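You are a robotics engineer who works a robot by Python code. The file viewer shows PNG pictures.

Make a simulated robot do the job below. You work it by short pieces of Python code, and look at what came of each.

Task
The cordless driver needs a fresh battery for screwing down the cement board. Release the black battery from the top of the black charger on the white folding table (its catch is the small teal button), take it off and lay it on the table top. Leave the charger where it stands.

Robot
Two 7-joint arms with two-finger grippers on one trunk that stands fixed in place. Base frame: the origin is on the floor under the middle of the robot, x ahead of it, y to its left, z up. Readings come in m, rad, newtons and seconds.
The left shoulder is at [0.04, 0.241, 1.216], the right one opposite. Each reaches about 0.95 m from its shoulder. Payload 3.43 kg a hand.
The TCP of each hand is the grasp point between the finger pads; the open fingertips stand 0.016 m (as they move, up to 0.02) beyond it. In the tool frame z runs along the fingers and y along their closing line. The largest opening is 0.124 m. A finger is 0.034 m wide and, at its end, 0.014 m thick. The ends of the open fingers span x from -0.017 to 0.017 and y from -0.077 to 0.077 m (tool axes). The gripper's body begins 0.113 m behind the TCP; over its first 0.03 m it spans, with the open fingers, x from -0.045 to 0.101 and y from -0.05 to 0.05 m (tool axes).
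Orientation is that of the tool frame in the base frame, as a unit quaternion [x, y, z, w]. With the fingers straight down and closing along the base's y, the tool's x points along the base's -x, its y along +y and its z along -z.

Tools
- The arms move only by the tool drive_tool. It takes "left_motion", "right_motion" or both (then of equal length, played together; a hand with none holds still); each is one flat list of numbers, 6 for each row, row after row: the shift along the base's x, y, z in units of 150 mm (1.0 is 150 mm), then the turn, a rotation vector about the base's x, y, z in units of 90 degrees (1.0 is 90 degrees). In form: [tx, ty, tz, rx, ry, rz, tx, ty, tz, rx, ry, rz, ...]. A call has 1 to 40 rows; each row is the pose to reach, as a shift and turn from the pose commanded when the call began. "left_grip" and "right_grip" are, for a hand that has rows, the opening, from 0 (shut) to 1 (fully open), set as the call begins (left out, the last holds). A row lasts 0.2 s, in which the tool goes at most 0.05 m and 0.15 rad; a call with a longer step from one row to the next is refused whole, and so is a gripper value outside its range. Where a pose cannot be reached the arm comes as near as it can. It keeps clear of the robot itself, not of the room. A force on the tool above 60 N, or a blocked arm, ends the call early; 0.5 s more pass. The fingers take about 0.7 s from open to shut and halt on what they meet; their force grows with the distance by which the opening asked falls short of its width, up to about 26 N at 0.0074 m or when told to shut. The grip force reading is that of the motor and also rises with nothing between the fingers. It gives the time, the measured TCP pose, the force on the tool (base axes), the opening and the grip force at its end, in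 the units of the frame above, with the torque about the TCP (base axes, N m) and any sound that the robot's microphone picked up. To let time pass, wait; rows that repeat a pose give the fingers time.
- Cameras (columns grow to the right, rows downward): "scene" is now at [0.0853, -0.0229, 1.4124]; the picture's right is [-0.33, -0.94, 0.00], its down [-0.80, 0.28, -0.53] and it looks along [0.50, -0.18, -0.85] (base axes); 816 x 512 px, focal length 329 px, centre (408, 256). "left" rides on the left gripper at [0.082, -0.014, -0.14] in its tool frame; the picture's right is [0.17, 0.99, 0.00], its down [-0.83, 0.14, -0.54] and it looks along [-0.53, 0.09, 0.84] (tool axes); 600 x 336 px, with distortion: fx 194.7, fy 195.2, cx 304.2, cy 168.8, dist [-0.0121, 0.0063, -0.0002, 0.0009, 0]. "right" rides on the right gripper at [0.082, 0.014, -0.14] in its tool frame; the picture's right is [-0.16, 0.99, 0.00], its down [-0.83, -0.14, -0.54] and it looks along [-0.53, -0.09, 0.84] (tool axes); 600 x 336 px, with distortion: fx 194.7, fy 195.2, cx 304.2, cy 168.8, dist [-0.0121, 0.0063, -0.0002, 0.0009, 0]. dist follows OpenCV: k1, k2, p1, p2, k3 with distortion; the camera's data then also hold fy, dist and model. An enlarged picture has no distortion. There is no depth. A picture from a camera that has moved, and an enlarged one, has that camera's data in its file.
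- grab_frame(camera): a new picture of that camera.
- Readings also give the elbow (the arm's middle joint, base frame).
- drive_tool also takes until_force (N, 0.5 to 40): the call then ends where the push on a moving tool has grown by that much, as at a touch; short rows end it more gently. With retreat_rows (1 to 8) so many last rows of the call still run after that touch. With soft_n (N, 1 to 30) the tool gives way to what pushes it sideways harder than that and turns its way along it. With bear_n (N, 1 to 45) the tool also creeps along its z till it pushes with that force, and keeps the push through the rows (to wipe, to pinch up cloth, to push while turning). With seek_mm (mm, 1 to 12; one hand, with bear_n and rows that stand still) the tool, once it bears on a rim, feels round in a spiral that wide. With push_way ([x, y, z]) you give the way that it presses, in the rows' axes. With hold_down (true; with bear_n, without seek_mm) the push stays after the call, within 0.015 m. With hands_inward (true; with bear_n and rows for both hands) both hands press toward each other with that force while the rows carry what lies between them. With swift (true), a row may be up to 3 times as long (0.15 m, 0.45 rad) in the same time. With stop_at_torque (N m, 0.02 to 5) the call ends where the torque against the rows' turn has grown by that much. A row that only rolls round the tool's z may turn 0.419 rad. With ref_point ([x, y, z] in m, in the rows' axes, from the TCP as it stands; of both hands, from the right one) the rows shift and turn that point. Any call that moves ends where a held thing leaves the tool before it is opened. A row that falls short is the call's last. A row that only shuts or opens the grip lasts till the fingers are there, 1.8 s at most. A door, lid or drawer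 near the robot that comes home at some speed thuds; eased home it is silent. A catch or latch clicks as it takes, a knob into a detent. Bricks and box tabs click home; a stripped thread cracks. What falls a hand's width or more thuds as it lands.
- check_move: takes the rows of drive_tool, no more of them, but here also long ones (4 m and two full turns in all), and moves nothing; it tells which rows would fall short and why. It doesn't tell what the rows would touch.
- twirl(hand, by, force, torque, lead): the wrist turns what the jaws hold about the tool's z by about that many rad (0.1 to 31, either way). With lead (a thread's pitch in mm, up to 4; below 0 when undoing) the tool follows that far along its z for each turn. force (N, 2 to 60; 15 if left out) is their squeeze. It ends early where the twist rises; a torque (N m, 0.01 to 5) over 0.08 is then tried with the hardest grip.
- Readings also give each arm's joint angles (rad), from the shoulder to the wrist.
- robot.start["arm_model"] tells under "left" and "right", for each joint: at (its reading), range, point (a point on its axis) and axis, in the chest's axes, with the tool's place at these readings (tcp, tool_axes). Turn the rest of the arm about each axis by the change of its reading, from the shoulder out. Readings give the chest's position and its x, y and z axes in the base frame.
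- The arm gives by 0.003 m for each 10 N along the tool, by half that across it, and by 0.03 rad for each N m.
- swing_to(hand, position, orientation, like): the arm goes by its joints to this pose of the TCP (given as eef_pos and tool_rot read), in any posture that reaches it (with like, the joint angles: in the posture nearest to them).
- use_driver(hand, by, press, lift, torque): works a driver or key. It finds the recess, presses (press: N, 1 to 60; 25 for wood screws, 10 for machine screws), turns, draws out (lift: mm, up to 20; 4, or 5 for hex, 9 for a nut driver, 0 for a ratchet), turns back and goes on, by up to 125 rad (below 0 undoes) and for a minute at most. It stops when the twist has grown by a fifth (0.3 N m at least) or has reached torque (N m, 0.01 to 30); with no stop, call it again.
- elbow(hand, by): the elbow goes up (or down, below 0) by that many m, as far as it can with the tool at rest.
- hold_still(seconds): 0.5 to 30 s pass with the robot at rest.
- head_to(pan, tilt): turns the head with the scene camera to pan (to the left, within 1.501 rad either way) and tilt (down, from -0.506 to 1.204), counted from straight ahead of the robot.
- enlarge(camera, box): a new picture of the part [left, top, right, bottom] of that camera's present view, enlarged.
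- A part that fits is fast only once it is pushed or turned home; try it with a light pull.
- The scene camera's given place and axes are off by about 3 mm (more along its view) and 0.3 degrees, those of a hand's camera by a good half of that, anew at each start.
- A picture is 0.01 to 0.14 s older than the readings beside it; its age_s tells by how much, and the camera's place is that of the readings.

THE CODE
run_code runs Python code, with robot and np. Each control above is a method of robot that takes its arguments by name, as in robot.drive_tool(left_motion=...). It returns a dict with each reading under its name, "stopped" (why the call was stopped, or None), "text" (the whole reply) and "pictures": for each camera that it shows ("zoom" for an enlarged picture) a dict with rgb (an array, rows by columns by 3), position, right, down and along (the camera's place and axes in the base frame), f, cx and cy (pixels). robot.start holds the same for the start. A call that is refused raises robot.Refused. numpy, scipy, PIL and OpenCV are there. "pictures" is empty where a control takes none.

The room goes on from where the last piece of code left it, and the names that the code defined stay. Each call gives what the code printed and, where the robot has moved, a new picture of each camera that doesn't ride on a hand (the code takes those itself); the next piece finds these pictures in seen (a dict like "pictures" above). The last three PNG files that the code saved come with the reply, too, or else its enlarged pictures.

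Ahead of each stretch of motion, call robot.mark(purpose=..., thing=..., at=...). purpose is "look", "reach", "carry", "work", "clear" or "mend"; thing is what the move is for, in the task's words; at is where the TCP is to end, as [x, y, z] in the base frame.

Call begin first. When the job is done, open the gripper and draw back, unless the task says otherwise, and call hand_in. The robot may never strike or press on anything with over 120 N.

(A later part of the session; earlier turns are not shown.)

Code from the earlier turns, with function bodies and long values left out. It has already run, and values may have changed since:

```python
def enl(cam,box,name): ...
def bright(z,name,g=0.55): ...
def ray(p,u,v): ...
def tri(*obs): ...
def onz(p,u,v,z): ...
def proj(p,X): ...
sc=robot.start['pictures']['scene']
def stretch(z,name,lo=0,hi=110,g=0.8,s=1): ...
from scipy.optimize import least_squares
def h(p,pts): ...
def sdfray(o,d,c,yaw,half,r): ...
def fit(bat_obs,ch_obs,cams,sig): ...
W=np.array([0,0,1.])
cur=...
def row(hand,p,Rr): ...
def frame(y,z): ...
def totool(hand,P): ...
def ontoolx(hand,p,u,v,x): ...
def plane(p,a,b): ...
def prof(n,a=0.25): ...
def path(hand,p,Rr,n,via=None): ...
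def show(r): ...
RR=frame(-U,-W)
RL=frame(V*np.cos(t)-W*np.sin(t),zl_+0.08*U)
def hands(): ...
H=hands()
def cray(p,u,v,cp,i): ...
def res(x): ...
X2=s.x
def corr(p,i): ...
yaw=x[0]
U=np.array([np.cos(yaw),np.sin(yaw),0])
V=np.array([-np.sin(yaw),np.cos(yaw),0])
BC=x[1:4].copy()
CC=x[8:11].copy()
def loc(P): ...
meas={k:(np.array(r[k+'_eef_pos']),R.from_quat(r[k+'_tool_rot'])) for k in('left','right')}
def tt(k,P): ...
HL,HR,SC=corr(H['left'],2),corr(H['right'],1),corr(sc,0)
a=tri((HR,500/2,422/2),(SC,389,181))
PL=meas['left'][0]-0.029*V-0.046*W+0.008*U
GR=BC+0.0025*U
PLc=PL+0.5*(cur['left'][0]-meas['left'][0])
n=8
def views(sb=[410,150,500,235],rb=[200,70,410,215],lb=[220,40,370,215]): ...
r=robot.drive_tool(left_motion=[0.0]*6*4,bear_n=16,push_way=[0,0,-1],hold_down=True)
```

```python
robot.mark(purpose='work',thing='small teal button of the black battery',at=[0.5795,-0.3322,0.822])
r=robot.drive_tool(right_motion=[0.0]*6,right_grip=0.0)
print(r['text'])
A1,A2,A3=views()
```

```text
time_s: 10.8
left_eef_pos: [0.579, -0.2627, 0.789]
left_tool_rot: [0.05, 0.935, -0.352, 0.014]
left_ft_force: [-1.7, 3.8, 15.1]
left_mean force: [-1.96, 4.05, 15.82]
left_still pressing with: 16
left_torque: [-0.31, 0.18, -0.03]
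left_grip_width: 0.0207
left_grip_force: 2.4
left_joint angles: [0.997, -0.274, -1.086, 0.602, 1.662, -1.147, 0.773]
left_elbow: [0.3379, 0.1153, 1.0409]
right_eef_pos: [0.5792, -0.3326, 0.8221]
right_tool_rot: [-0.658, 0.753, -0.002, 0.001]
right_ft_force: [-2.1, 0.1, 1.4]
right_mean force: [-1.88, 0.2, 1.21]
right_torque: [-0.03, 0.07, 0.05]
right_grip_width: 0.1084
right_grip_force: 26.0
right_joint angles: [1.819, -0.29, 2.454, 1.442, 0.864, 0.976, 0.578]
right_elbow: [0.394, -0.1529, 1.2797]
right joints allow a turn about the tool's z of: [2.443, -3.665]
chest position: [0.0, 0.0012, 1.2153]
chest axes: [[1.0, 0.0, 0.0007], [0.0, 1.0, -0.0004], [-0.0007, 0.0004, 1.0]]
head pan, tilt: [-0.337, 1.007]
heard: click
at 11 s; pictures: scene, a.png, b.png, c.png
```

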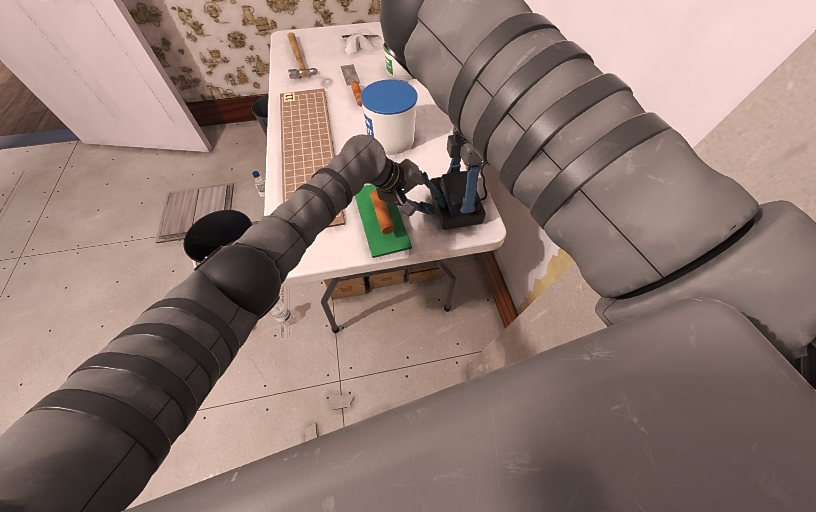

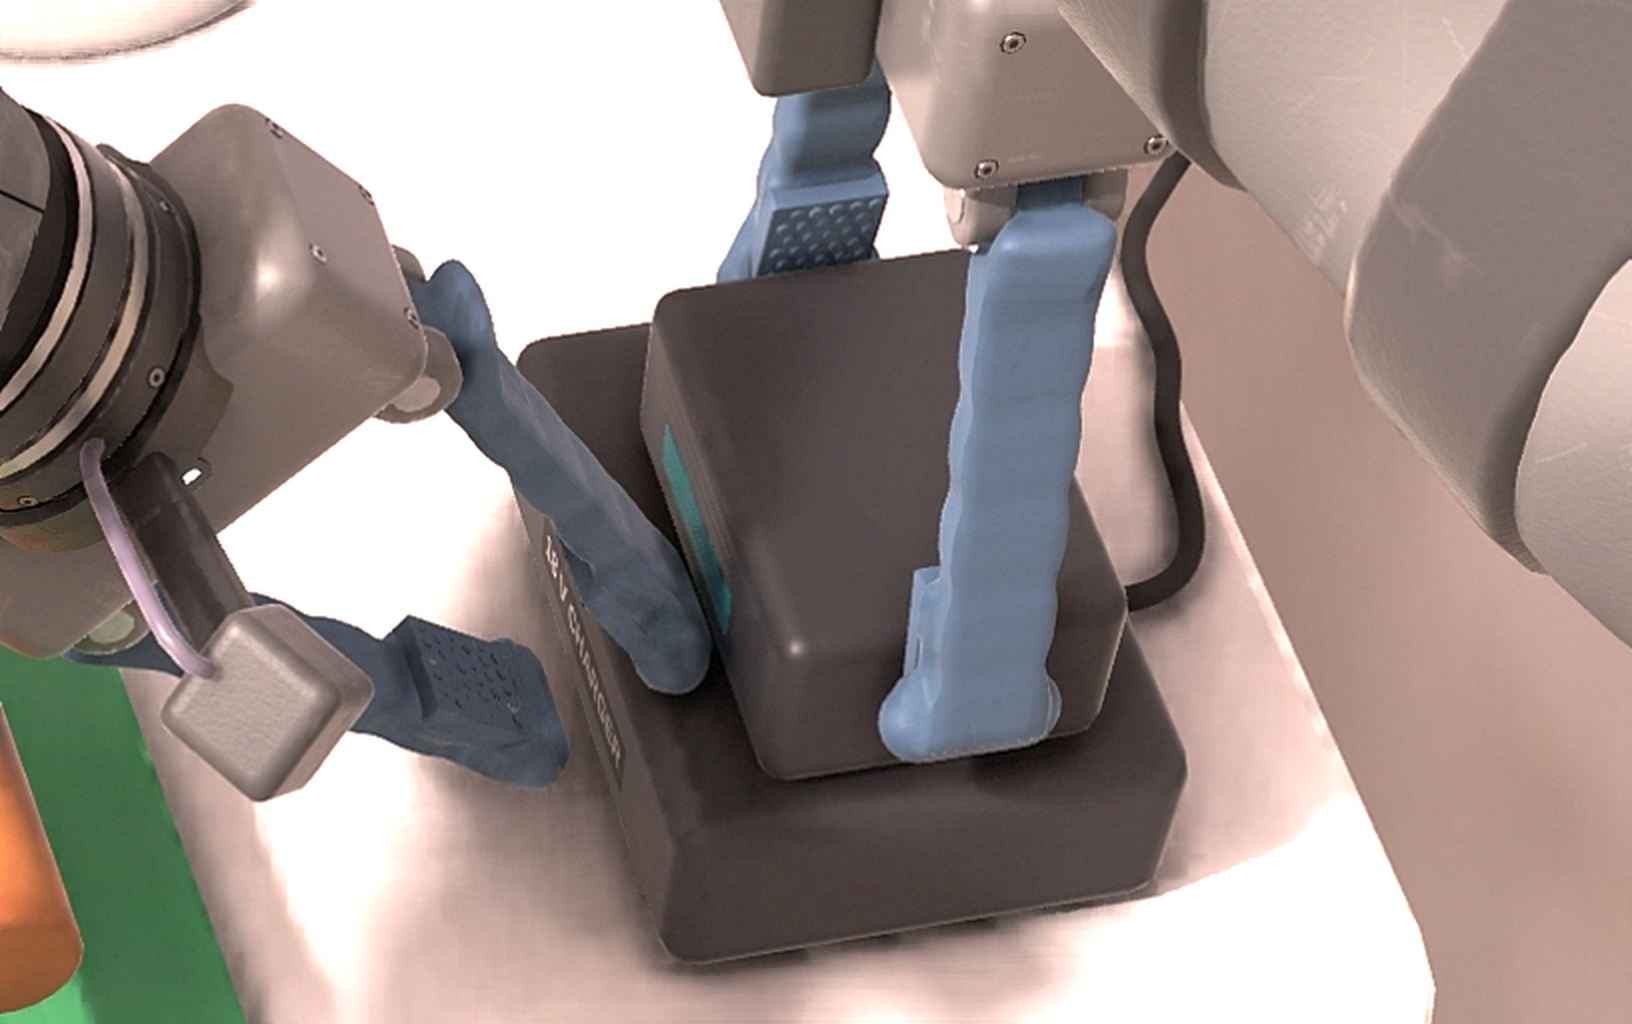

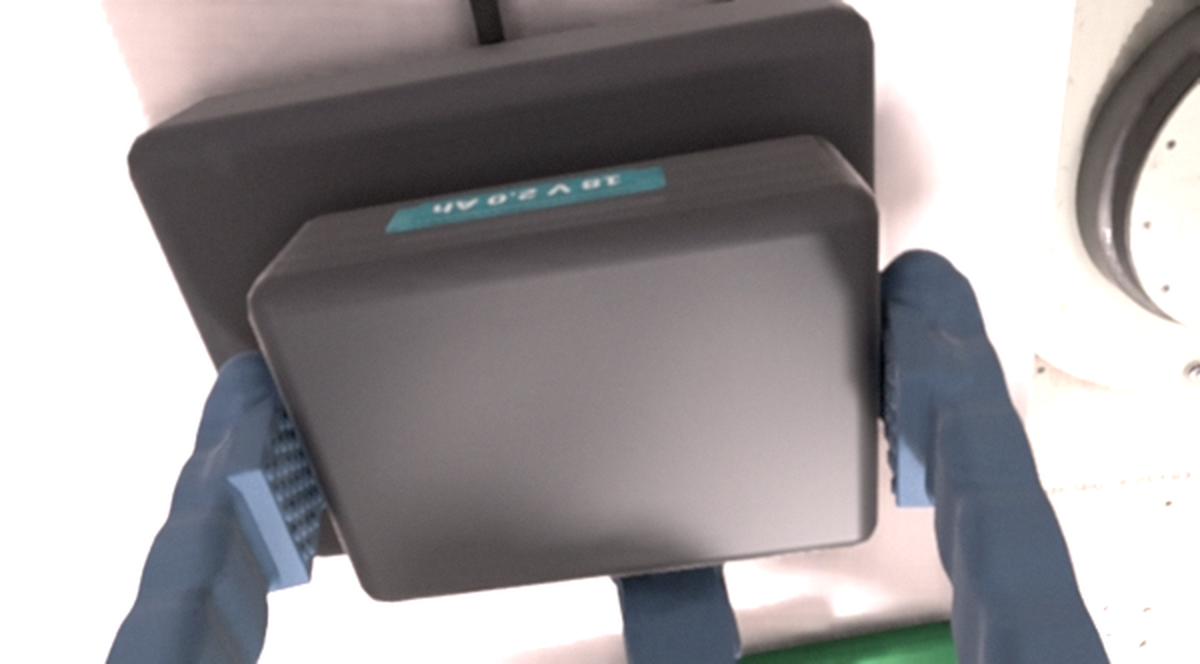

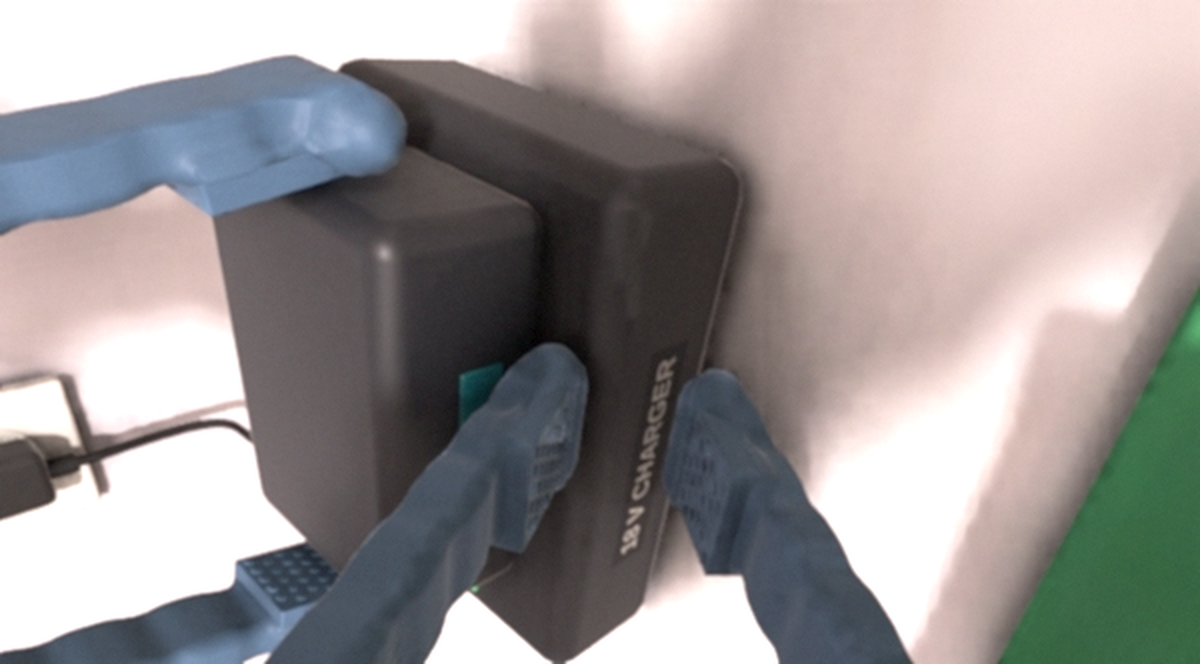

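```python
tgt=cur['right'][0]+0.016*U
robot.mark(purpose='work',thing='black battery (slide it off the charger)',at=[float(x) for x in tgt])
r=robot.drive_tool(right_motion=path('right',tgt,RR,7),until_force=14)
print(r['text'])
A1,A2,A3=views()
```

```text
time_s: 12.3
left_eef_pos: [0.5817, -0.2637, 0.7887]
left_tool_rot: [0.048, 0.935, -0.352, 0.016]
left_ft_force: [4.4, -0.1, 17.2]
left_still pressing with: 16
left_torque: [-0.32, 0.15, 0.07]
left_grip_width: 0.0211
left_grip_force: 4.0
left_joint angles: [0.997, -0.276, -1.086, 0.6, 1.66, -1.138, 0.771]
left_elbow: [0.3379, 0.1153, 1.0409]
right_eef_pos: [0.5839, -0.3343, 0.8234]
right_tool_rot: [-0.662, 0.749, -0.003, 0.0]
right_ft_force: [2.4, -2.0, 0.8]
right_torque: [0.01, -0.29, 0.33]
right_grip_width: 0.1084
right_grip_force: 25.8
right_joint angles: [1.813, -0.288, 2.447, 1.429, 0.86, 0.981, 0.574]
right_elbow: [0.3931, -0.1565, 1.2784]
right joints allow a turn about the tool's z of: [2.443, -3.665]
chest position: [0.0005, 0.001, 1.2153]
chest axes: [[1.0, 0.0003, 0.0003], [-0.0003, 1.0, -0.0002], [-0.0003, 0.0002, 1.0]]
head pan, tilt: [-0.337, 1.007]
stopped in row 5 (right hand): the force on the tool changed by as much as was asked; the commanded pose now lies on the row's line, as far along as the tool got
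at 12 s; pictures: scene, a.png, b.png, c.png
```

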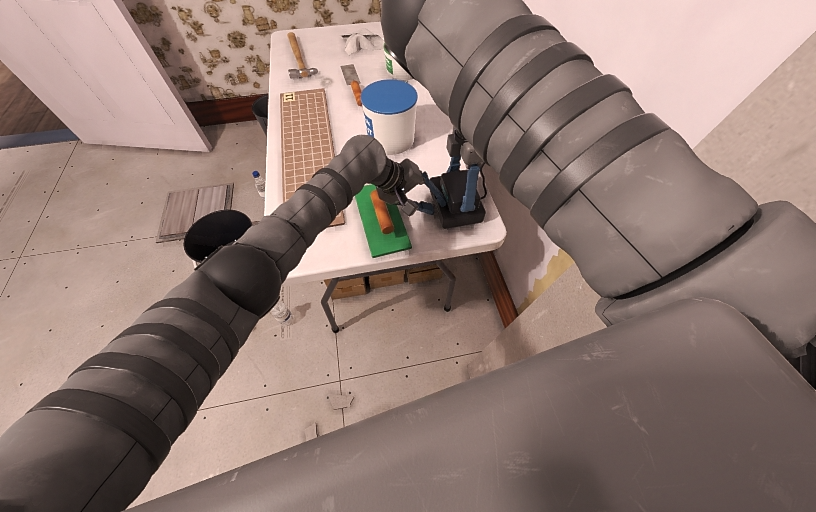

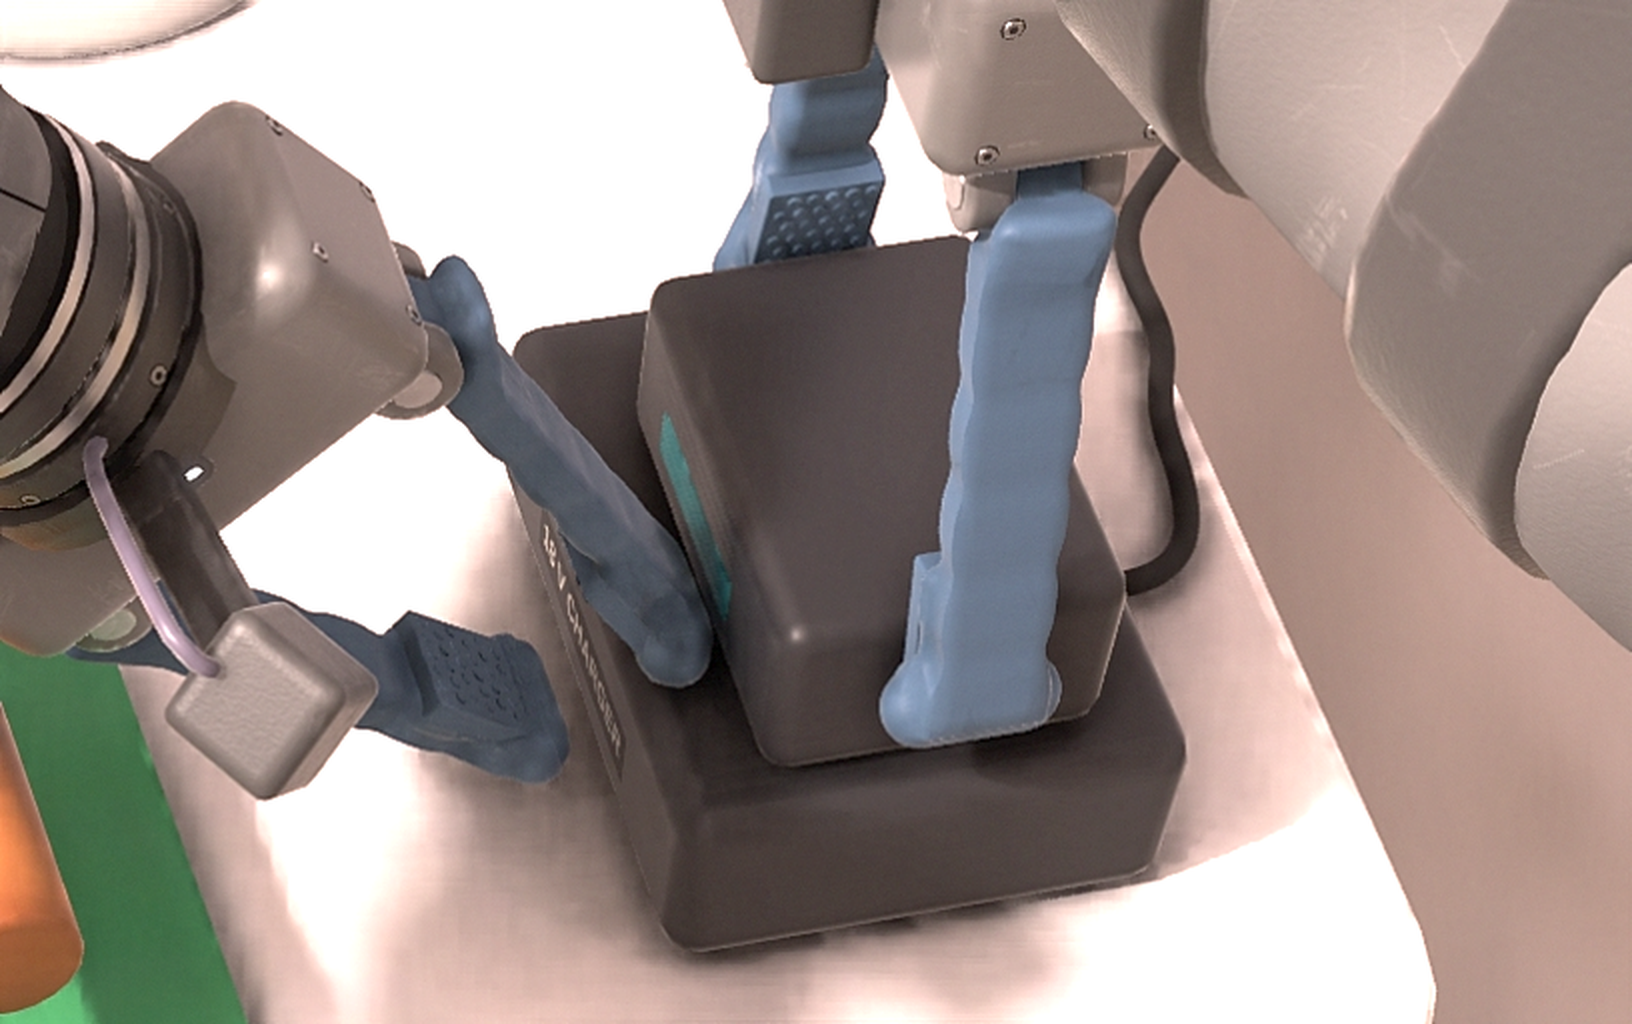

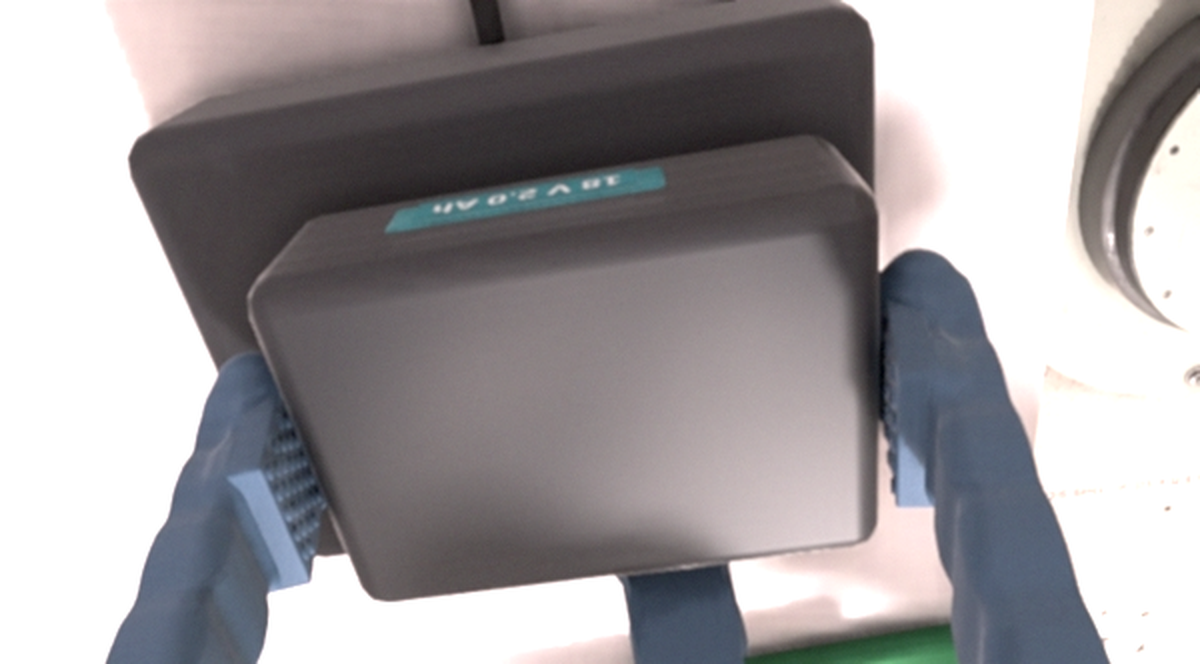

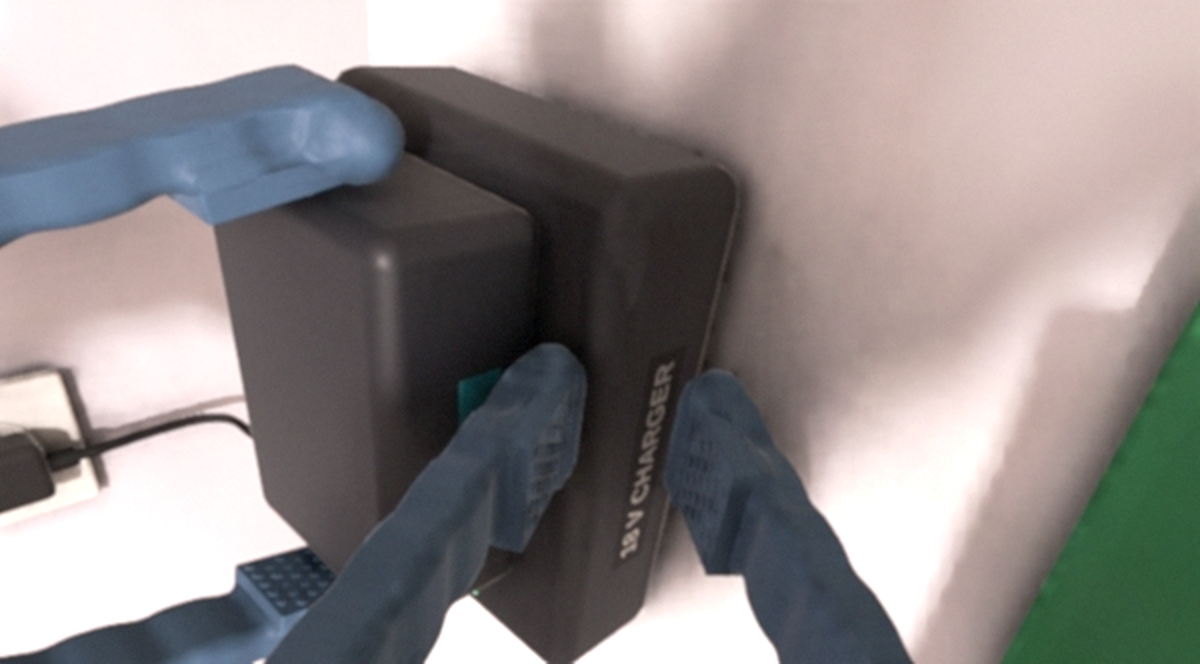

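```python
cur['right']=(np.array(r['right_eef_pos']),RR)
tgt=cur['right'][0]-0.025*U
robot.mark(purpose='work',thing='black battery (slide it off the charger)',at=[float(x) for x in tgt])
r=robot.drive_tool(right_motion=path('right',tgt,RR,9),until_force=17)
print(r['text'])
B2=A2
A1,A2,A3=views()
```

```text
time_s: 14.7
left_eef_pos: [0.5759, -0.2651, 0.7903]
left_tool_rot: [0.053, 0.935, -0.352, 0.012]
left_ft_force: [-8.3, 2.9, 16.3]
left_still pressing with: 16
left_torque: [-0.31, 0.22, -0.18]
left_grip_width: 0.0207
left_grip_force: 3.3
left_joint angles: [0.995, -0.276, -1.086, 0.606, 1.663, -1.152, 0.771]
left_elbow: [0.336, 0.1154, 1.0407]
right_eef_pos: [0.5584, -0.3291, 0.8223]
right_tool_rot: [-0.658, 0.753, -0.004, 0.001]
right_ft_force: [2.1, -0.5, 3.2]
right_torque: [-0.14, 0.14, 0.06]
right_grip_width: 0.1084
right_grip_force: 24.7
right_joint angles: [1.85, -0.318, 2.473, 1.545, 0.927, 0.927, 0.52]
right_elbow: [0.3881, -0.1453, 1.2918]
right joints allow a turn about the tool's z of: [2.618, -3.491]
chest position: [-0.0001, 0.0011, 1.2153]
chest axes: [[1.0, -0.0001, 0.0008], [0.0001, 1.0, -0.0004], [-0.0008, 0.0004, 1.0]]
head pan, tilt: [-0.337, 1.007]
heard: pop
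at 15 s; pictures: scene, a.png, b.png, c.png
```

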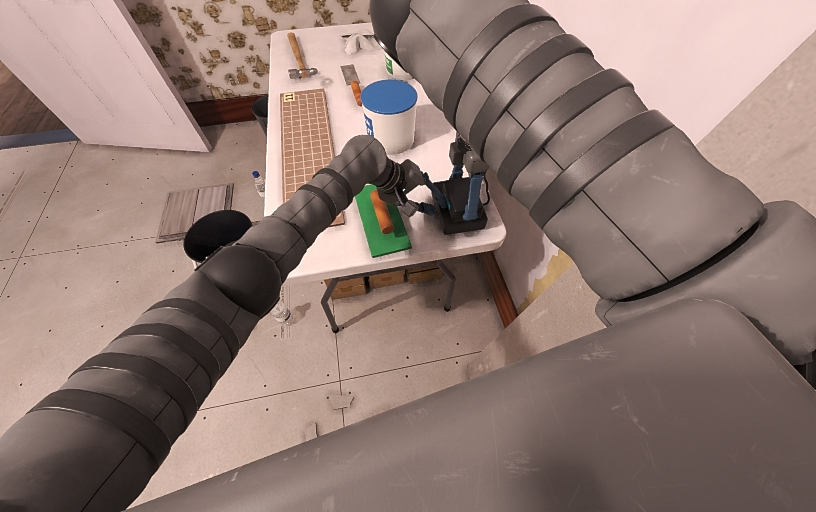

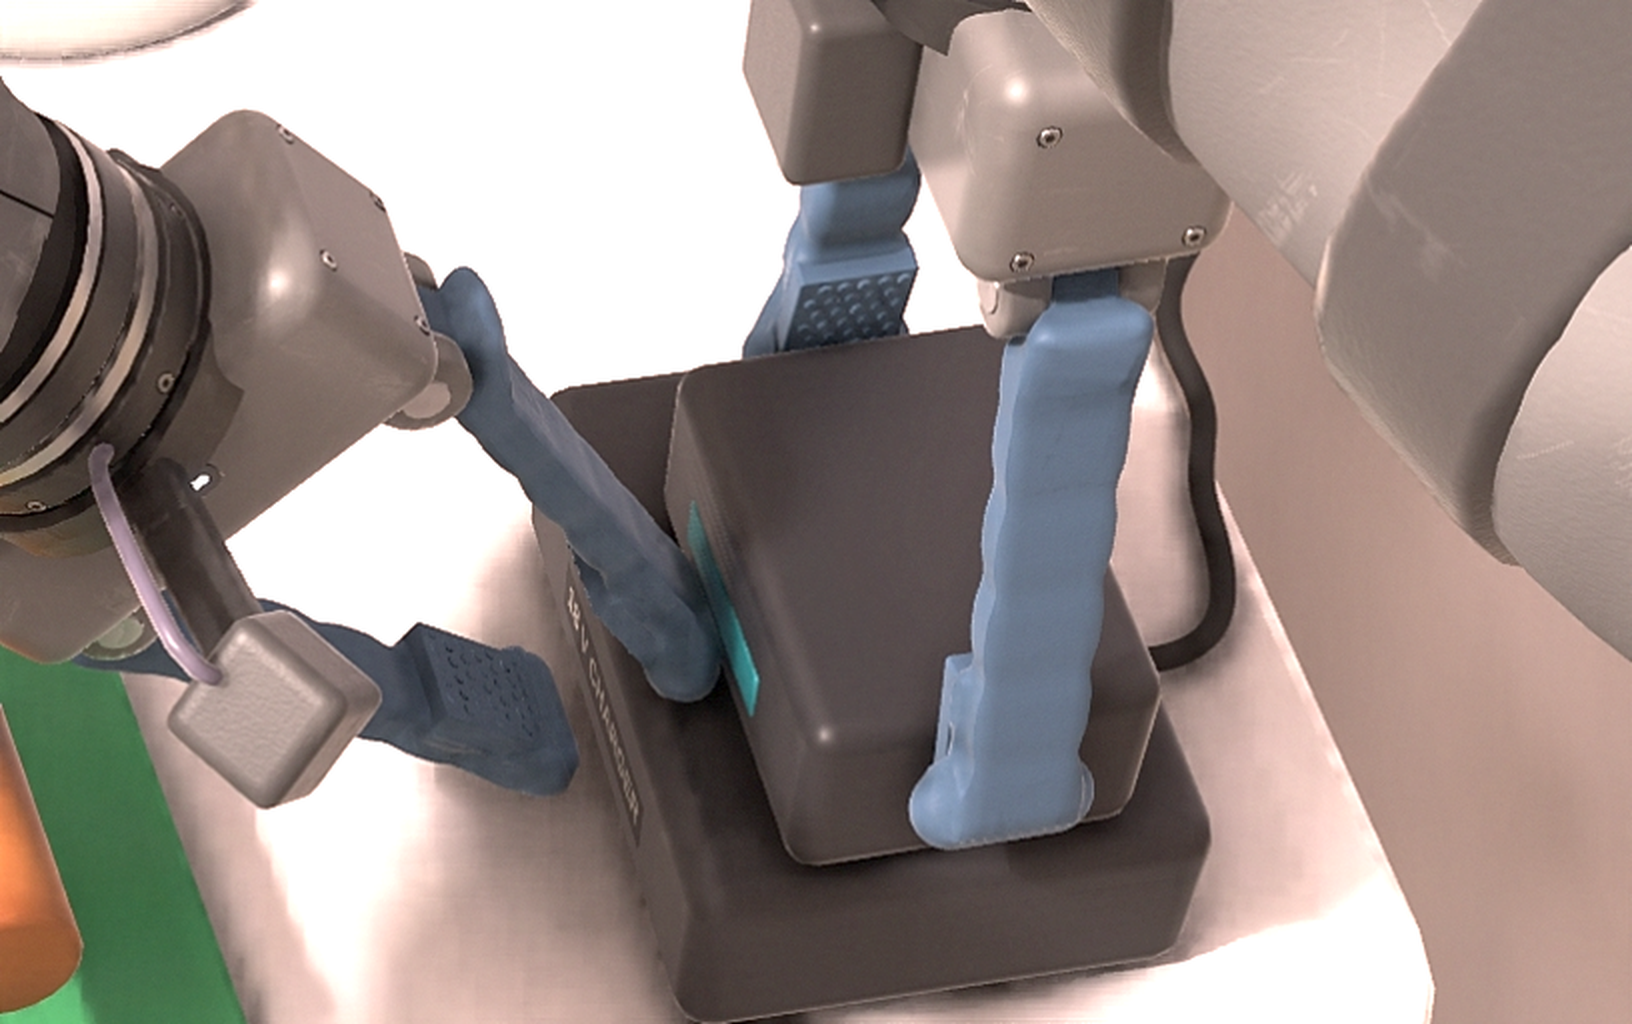

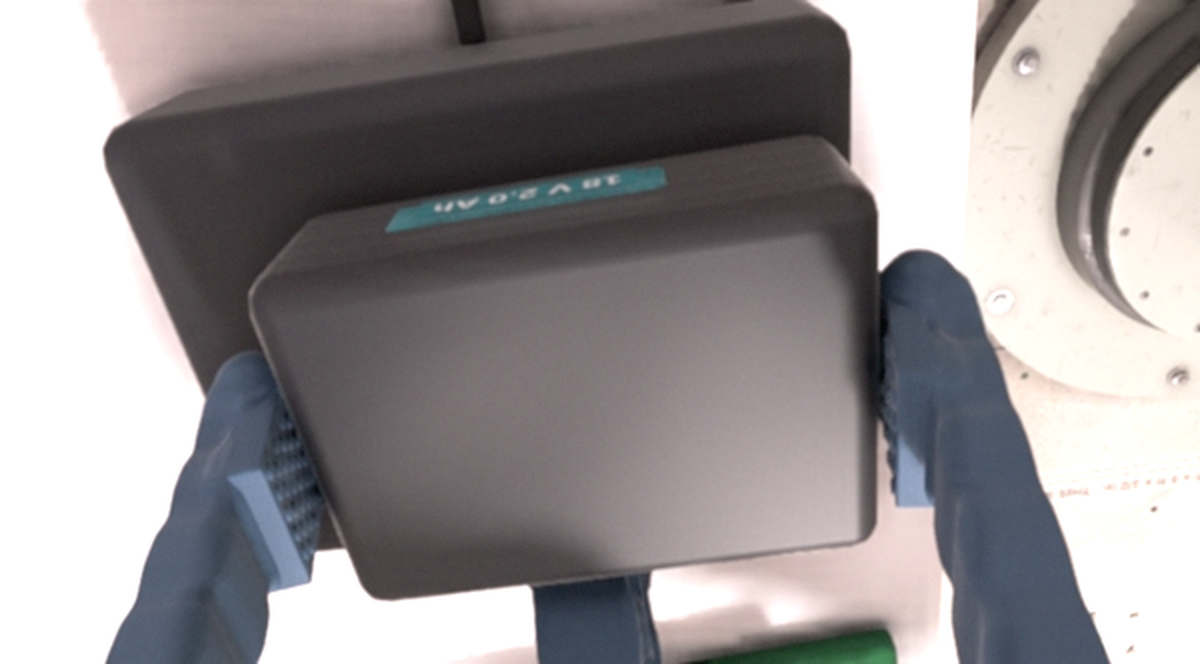

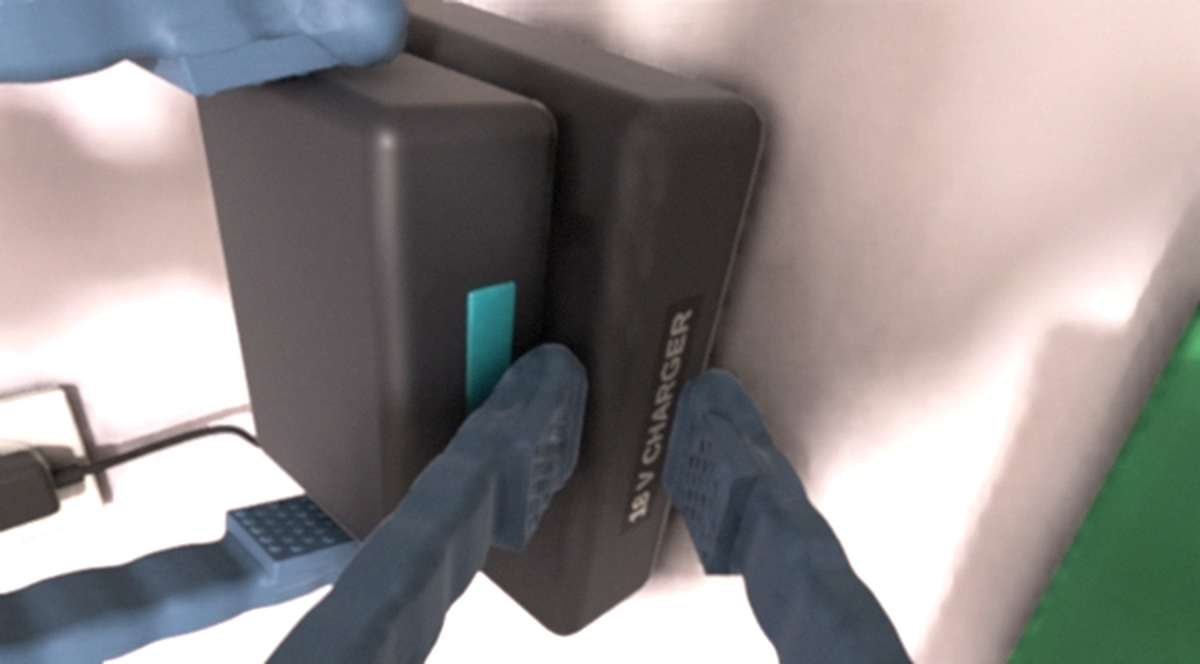

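```python
def fitpose(obs,half,rr,c0,freez=True):
    rs=[ray(p,u,v) for p,u,v in obs]
    f=lambda x:np.array([sdfray(o,d,x[:3],x[3],half,rr)/0.0005 for o,d in rs])
    s=least_squares(f,np.r_[c0,yaw],x_scale=0.001,loss='soft_l1',max_nfev=30)
    return s.x,np.std(s.fun)
bo=h(A1,[(700,365),(960,328),(680,382),(667,480),(788,845),(820,864),(1110,817),(1158,700)])+h(A2,[(320,214),(810,135),(860,180),(877,230),(876,520),(860,543),(400,599),(365,585),(249,300),(280,250)])+h(A3,[(200,110),(255,430),(310,500),(470,75),(540,102),(556,130)])
co=h(A1,[(575,387),(670,374),(532,510),(672,990),(800,1011),(1150,957),(1180,930),(1210,835),(1175,725)])+h(A2,[(104,150),(120,123),(185,92),(480,43),(820,10),(850,60),(850,150),(150,275),(198,385)])+h(A3,[(480,3),(740,88),(762,115),(715,360),(648,580),(600,615),(565,635),(500,588)])
xb,e=fitpose(bo,X2[4:7],X2[7],BC-0.02*U);print('bat',loc(xb[:3])-loc(BC),np.degrees(xb[3]),e)
xc,e=fitpose(co,X2[11:14],X2[14],CC-0.014*U);print('ch',loc(xc[:3])-loc(CC),np.degrees(xc[3]),e)
a=enl('left',[255,45,335,125],'c.png'); stretch(a,'c.png',lo=10,hi=90,s=2)
a=enl('scene',[440,200,495,238],'a.png'); stretch(a,'a.png',lo=0,hi=70,s=1)
a=enl('left',[225,150,310,215],'b.png'); stretch(a,'b.png',lo=10,hi=110,s=2)
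```

```text
bat [-0.0205 -0.0009 -0.0011] -7.7909459157290435 0.9881657148657067
ch [-0.015  -0.0013 -0.0007] -8.807262836443515 1.945930700779593
{'position': array([ 0.4957, -0.1756,  0.8985]), 'right': array([-0.0582,  0.752 , -0.6566]), 'down': array([0.8487, 0.3836, 0.364 ]), 'along': array([ 0.5257, -0.536 , -0.6606]), 'f': 804.2, 'cx': 338.4, 'cy': 512.2, 'age_s': 0.035} (332, 600, 3)
{'position': array([ 0.0843, -0.0224,  1.4125]), 'right': array([-0.3305, -0.9438,  0.0001]), 'down': array([-0.7972,  0.2792, -0.5352]), 'along': array([ 0.5051, -0.177 , -0.8447]), 'f': 4436.0, 'cx': -393.7, 'cy': 754.5, 'age_s': 0.028} (512, 816, 3)
{'position': array([ 0.4957, -0.1756,  0.8985]), 'right': array([-0.0582,  0.752 , -0.6566]), 'down': array([0.8487, 0.3836, 0.364 ]), 'along': array([ 0.5257, -0.536 , -0.6606]), 'f': 993.7, 'cx': 487.9, 'cy': 96.0, 'age_s': 0.035} (332, 600, 3)
at 15 s; pictures: c.png, a.png, b.png
```

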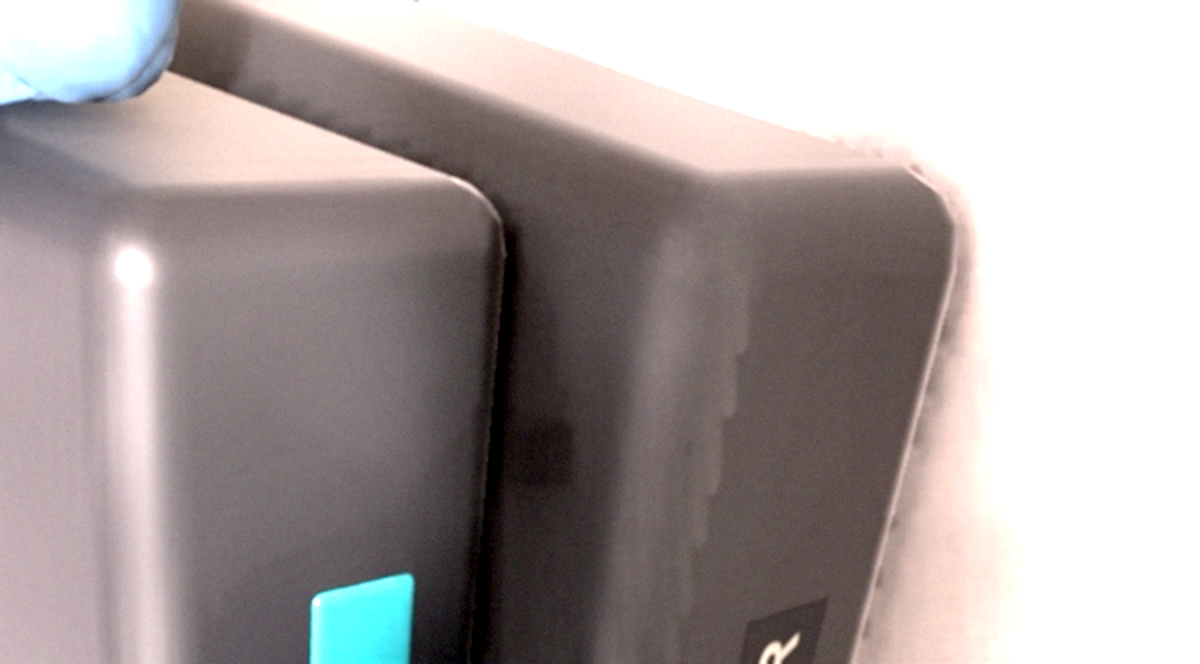

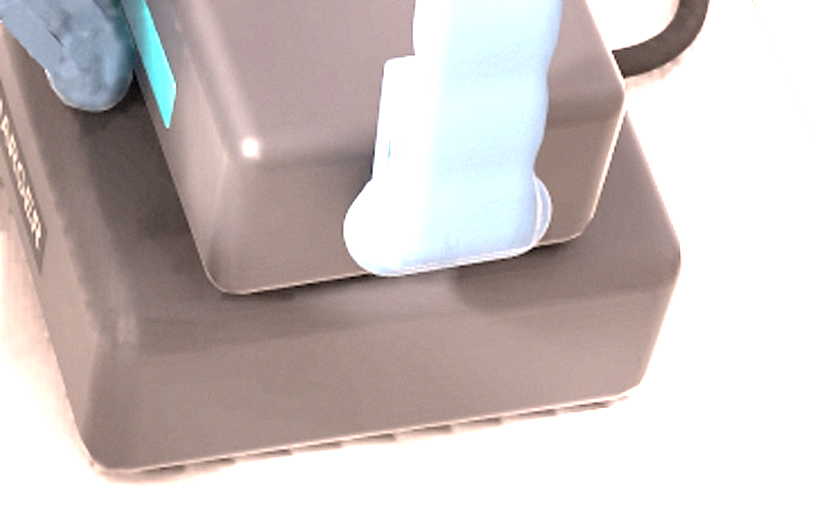

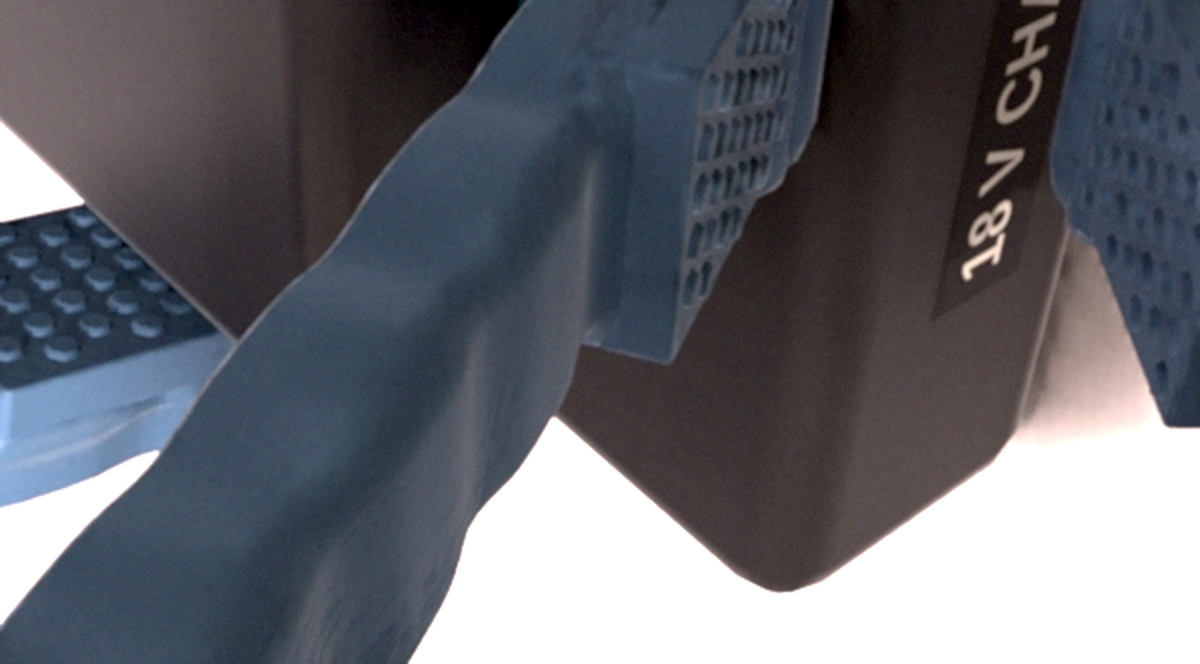

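```python
cur['right']=(np.array(r['right_eef_pos']),RR)
U2=np.array([np.cos(np.radians(-8.4)),np.sin(np.radians(-8.4)),0])
tgt=cur['right'][0]-0.035*U2+0.001*W
robot.mark(purpose='work',thing='black battery (slide it off the charger)',at=[float(x) for x in tgt])
r=robot.drive_tool(right_motion=path('right',tgt,RR,10),until_force=7)
print(r['text'])
A1,A2,A3=views(sb=[415,160,510,245],rb=[140,60,400,215],lb=[200,0,370,215])
```

```text
time_s: 17.1
left_eef_pos: [0.5767, -0.2656, 0.7887]
left_tool_rot: [0.053, 0.934, -0.352, 0.013]
left_ft_force: [-6.8, 3.0, 16.0]
left_still pressing with: 16
left_torque: [-0.28, 0.2, -0.15]
left_grip_width: 0.0207
left_grip_force: 3.6
left_joint angles: [0.997, -0.278, -1.086, 0.602, 1.663, -1.15, 0.771]
left_elbow: [0.3375, 0.1115, 1.0408]
right_eef_pos: [0.5219, -0.3239, 0.8227]
right_tool_rot: [-0.658, 0.753, -0.004, 0.002]
right_ft_force: [-0.1, -0.3, 0.3]
right_torque: [-0.13, -0.11, -0.01]
right_grip_width: 0.1084
right_grip_force: 25.8
right_joint angles: [1.901, -0.342, 2.519, 1.695, 1.023, 0.857, 0.426]
right_elbow: [0.3802, -0.1328, 1.3046]
right joints allow a turn about the tool's z of: [2.618, -3.491]
chest position: [0.0001, 0.0011, 1.2153]
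chest axes: [[1.0, 0.0, 0.0007], [0.0, 1.0, -0.0003], [-0.0007, 0.0003, 1.0]]
head pan, tilt: [-0.337, 1.007]
at 17 s; pictures: scene, a.png, b.png, c.png
```

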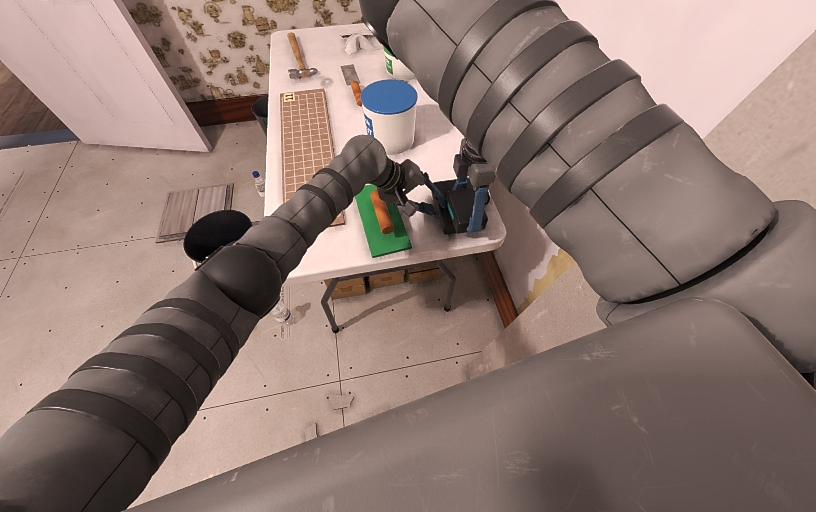

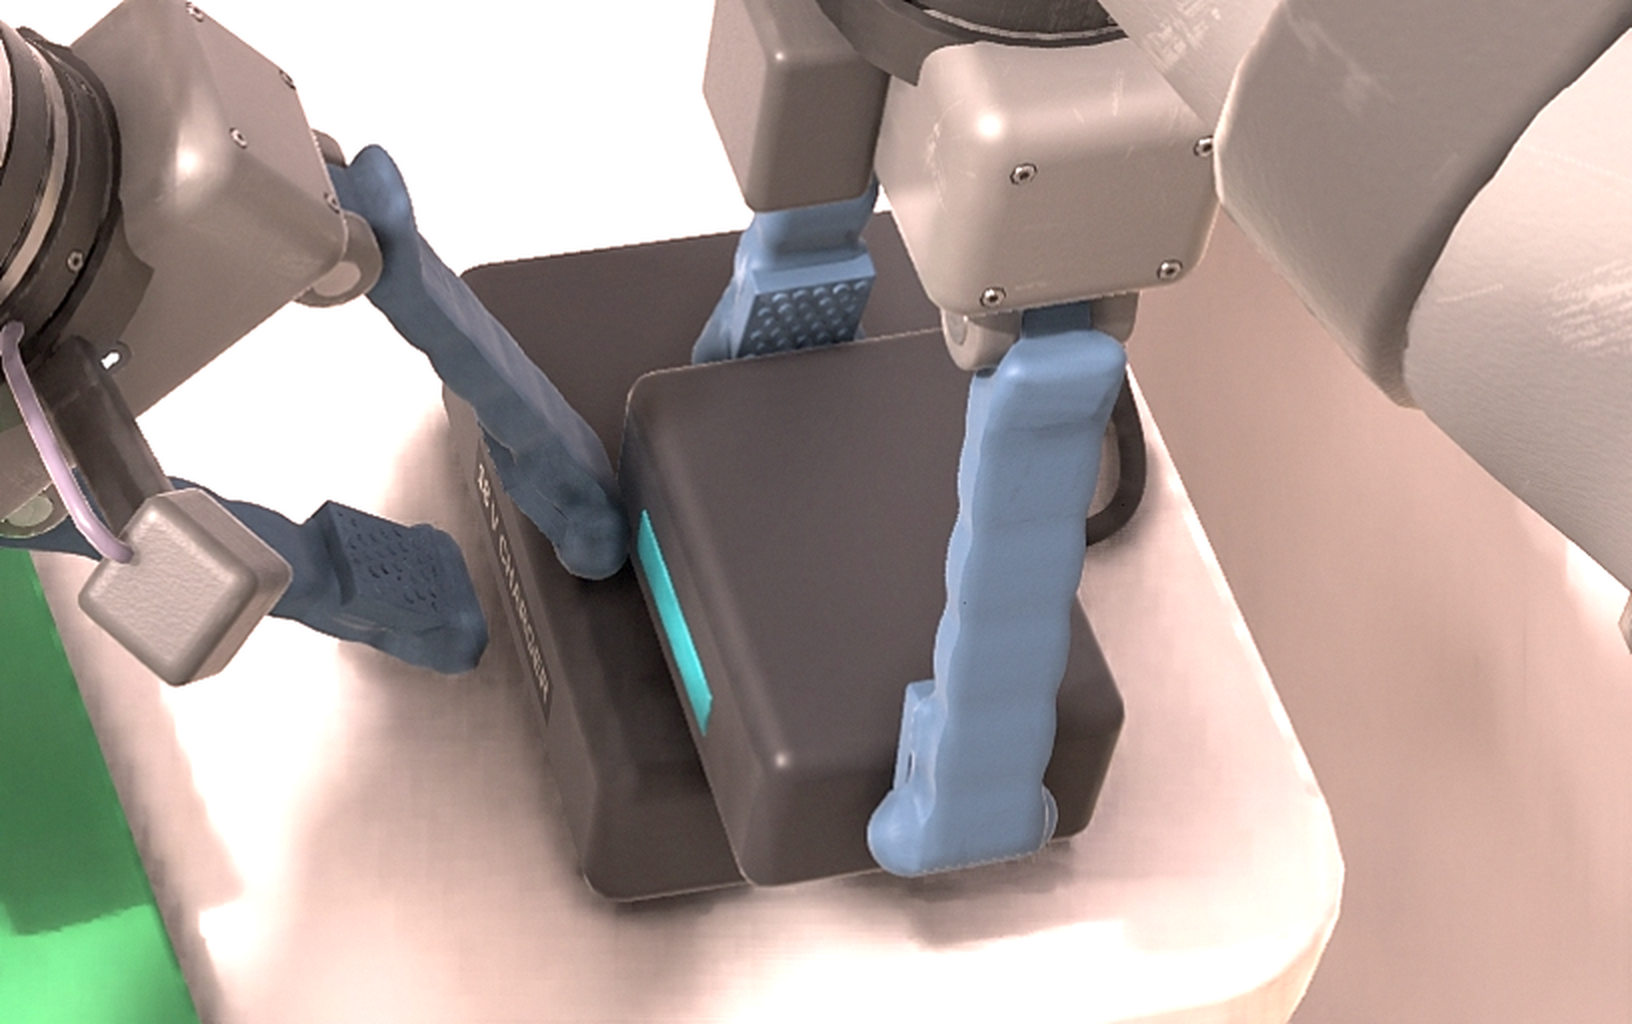

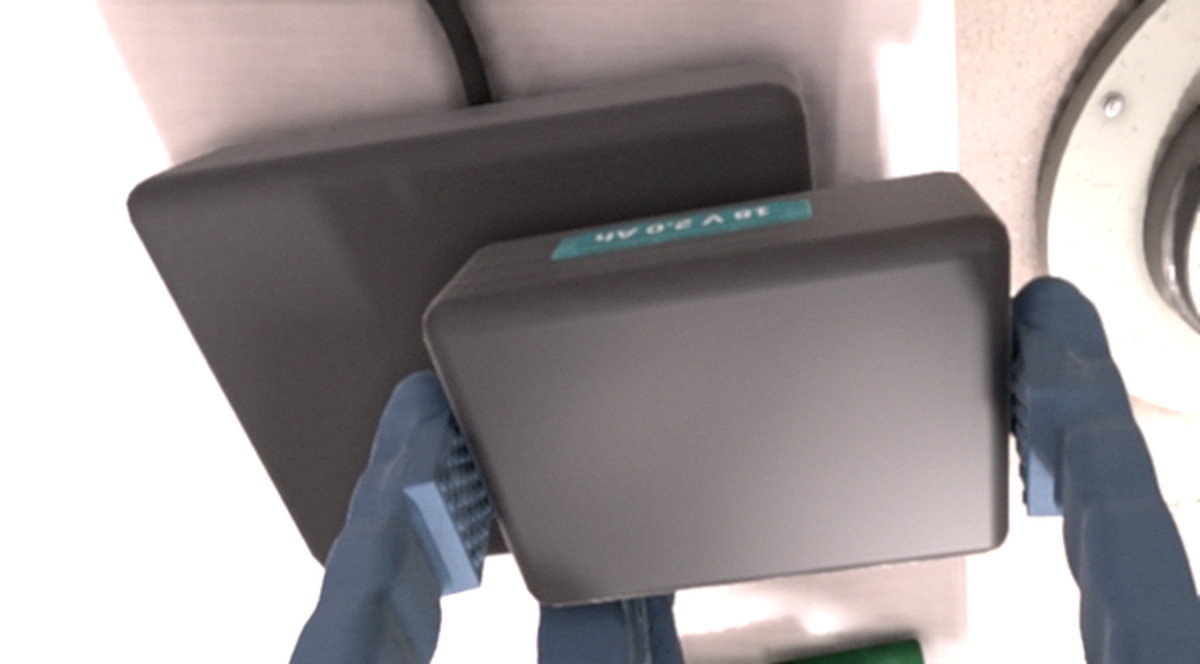

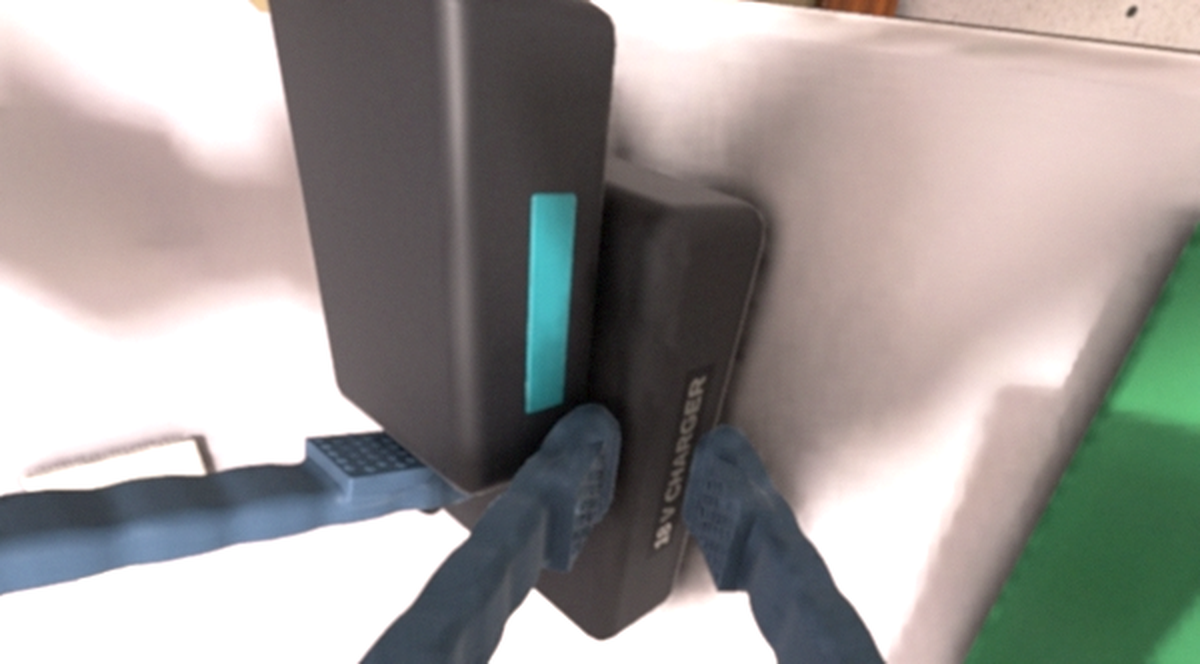

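```python
cur['right']=(tgt.copy(),RR)
tgt=cur['right'][0]-0.004*U2+0.022*W
robot.mark(purpose='carry',thing='black battery',at=[float(x) for x in tgt])
r=robot.drive_tool(right_motion=path('right',tgt,RR,6,via=cur['right'][0]-0.004*U2+0.004*W),until_force=7)
print(r['text'])
A1,A2,A3=views(sb=[415,160,510,245],rb=[140,30,400,215],lb=[200,0,370,215])
```

```text
time_s: 19.3
left_eef_pos: [0.5769, -0.2657, 0.7887]
left_tool_rot: [0.053, 0.934, -0.352, 0.013]
left_ft_force: [-6.2, 3.6, 14.5]
left_still pressing with: 16
left_torque: [-0.29, 0.19, -0.17]
left_grip_width: 0.0207
left_grip_force: 3.7
left_joint angles: [0.997, -0.278, -1.086, 0.602, 1.662, -1.148, 0.771]
left_elbow: [0.3375, 0.1115, 1.0408]
right_eef_pos: [0.5176, -0.3243, 0.8449]
right_tool_rot: [-0.659, 0.752, 0.0, -0.001]
right_ft_force: [0.7, 1.0, -0.3]
right_torque: [-0.01, -0.02, 0.0]
right_grip_width: 0.0114
right_grip_force: 0.2
right_joint angles: [1.957, -0.346, 2.522, 1.73, 0.977, 0.88, 0.429]
right_elbow: [0.3761, -0.1314, 1.3236]
right joints allow a turn about the tool's z of: [0.349, -3.491]
chest position: [0.0001, 0.001, 1.2153]
chest axes: [[1.0, 0.0, 0.0006], [0.0, 1.0, -0.0003], [-0.0006, 0.0003, 1.0]]
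head pan, tilt: [-0.337, 1.007]
stopped in row 6 (right hand): the force on the tool changed by as much as was asked; the commanded pose now lies on the row's line, as far along as the tool got
at 19 s; pictures: scene, a.png, b.png, c.png
```

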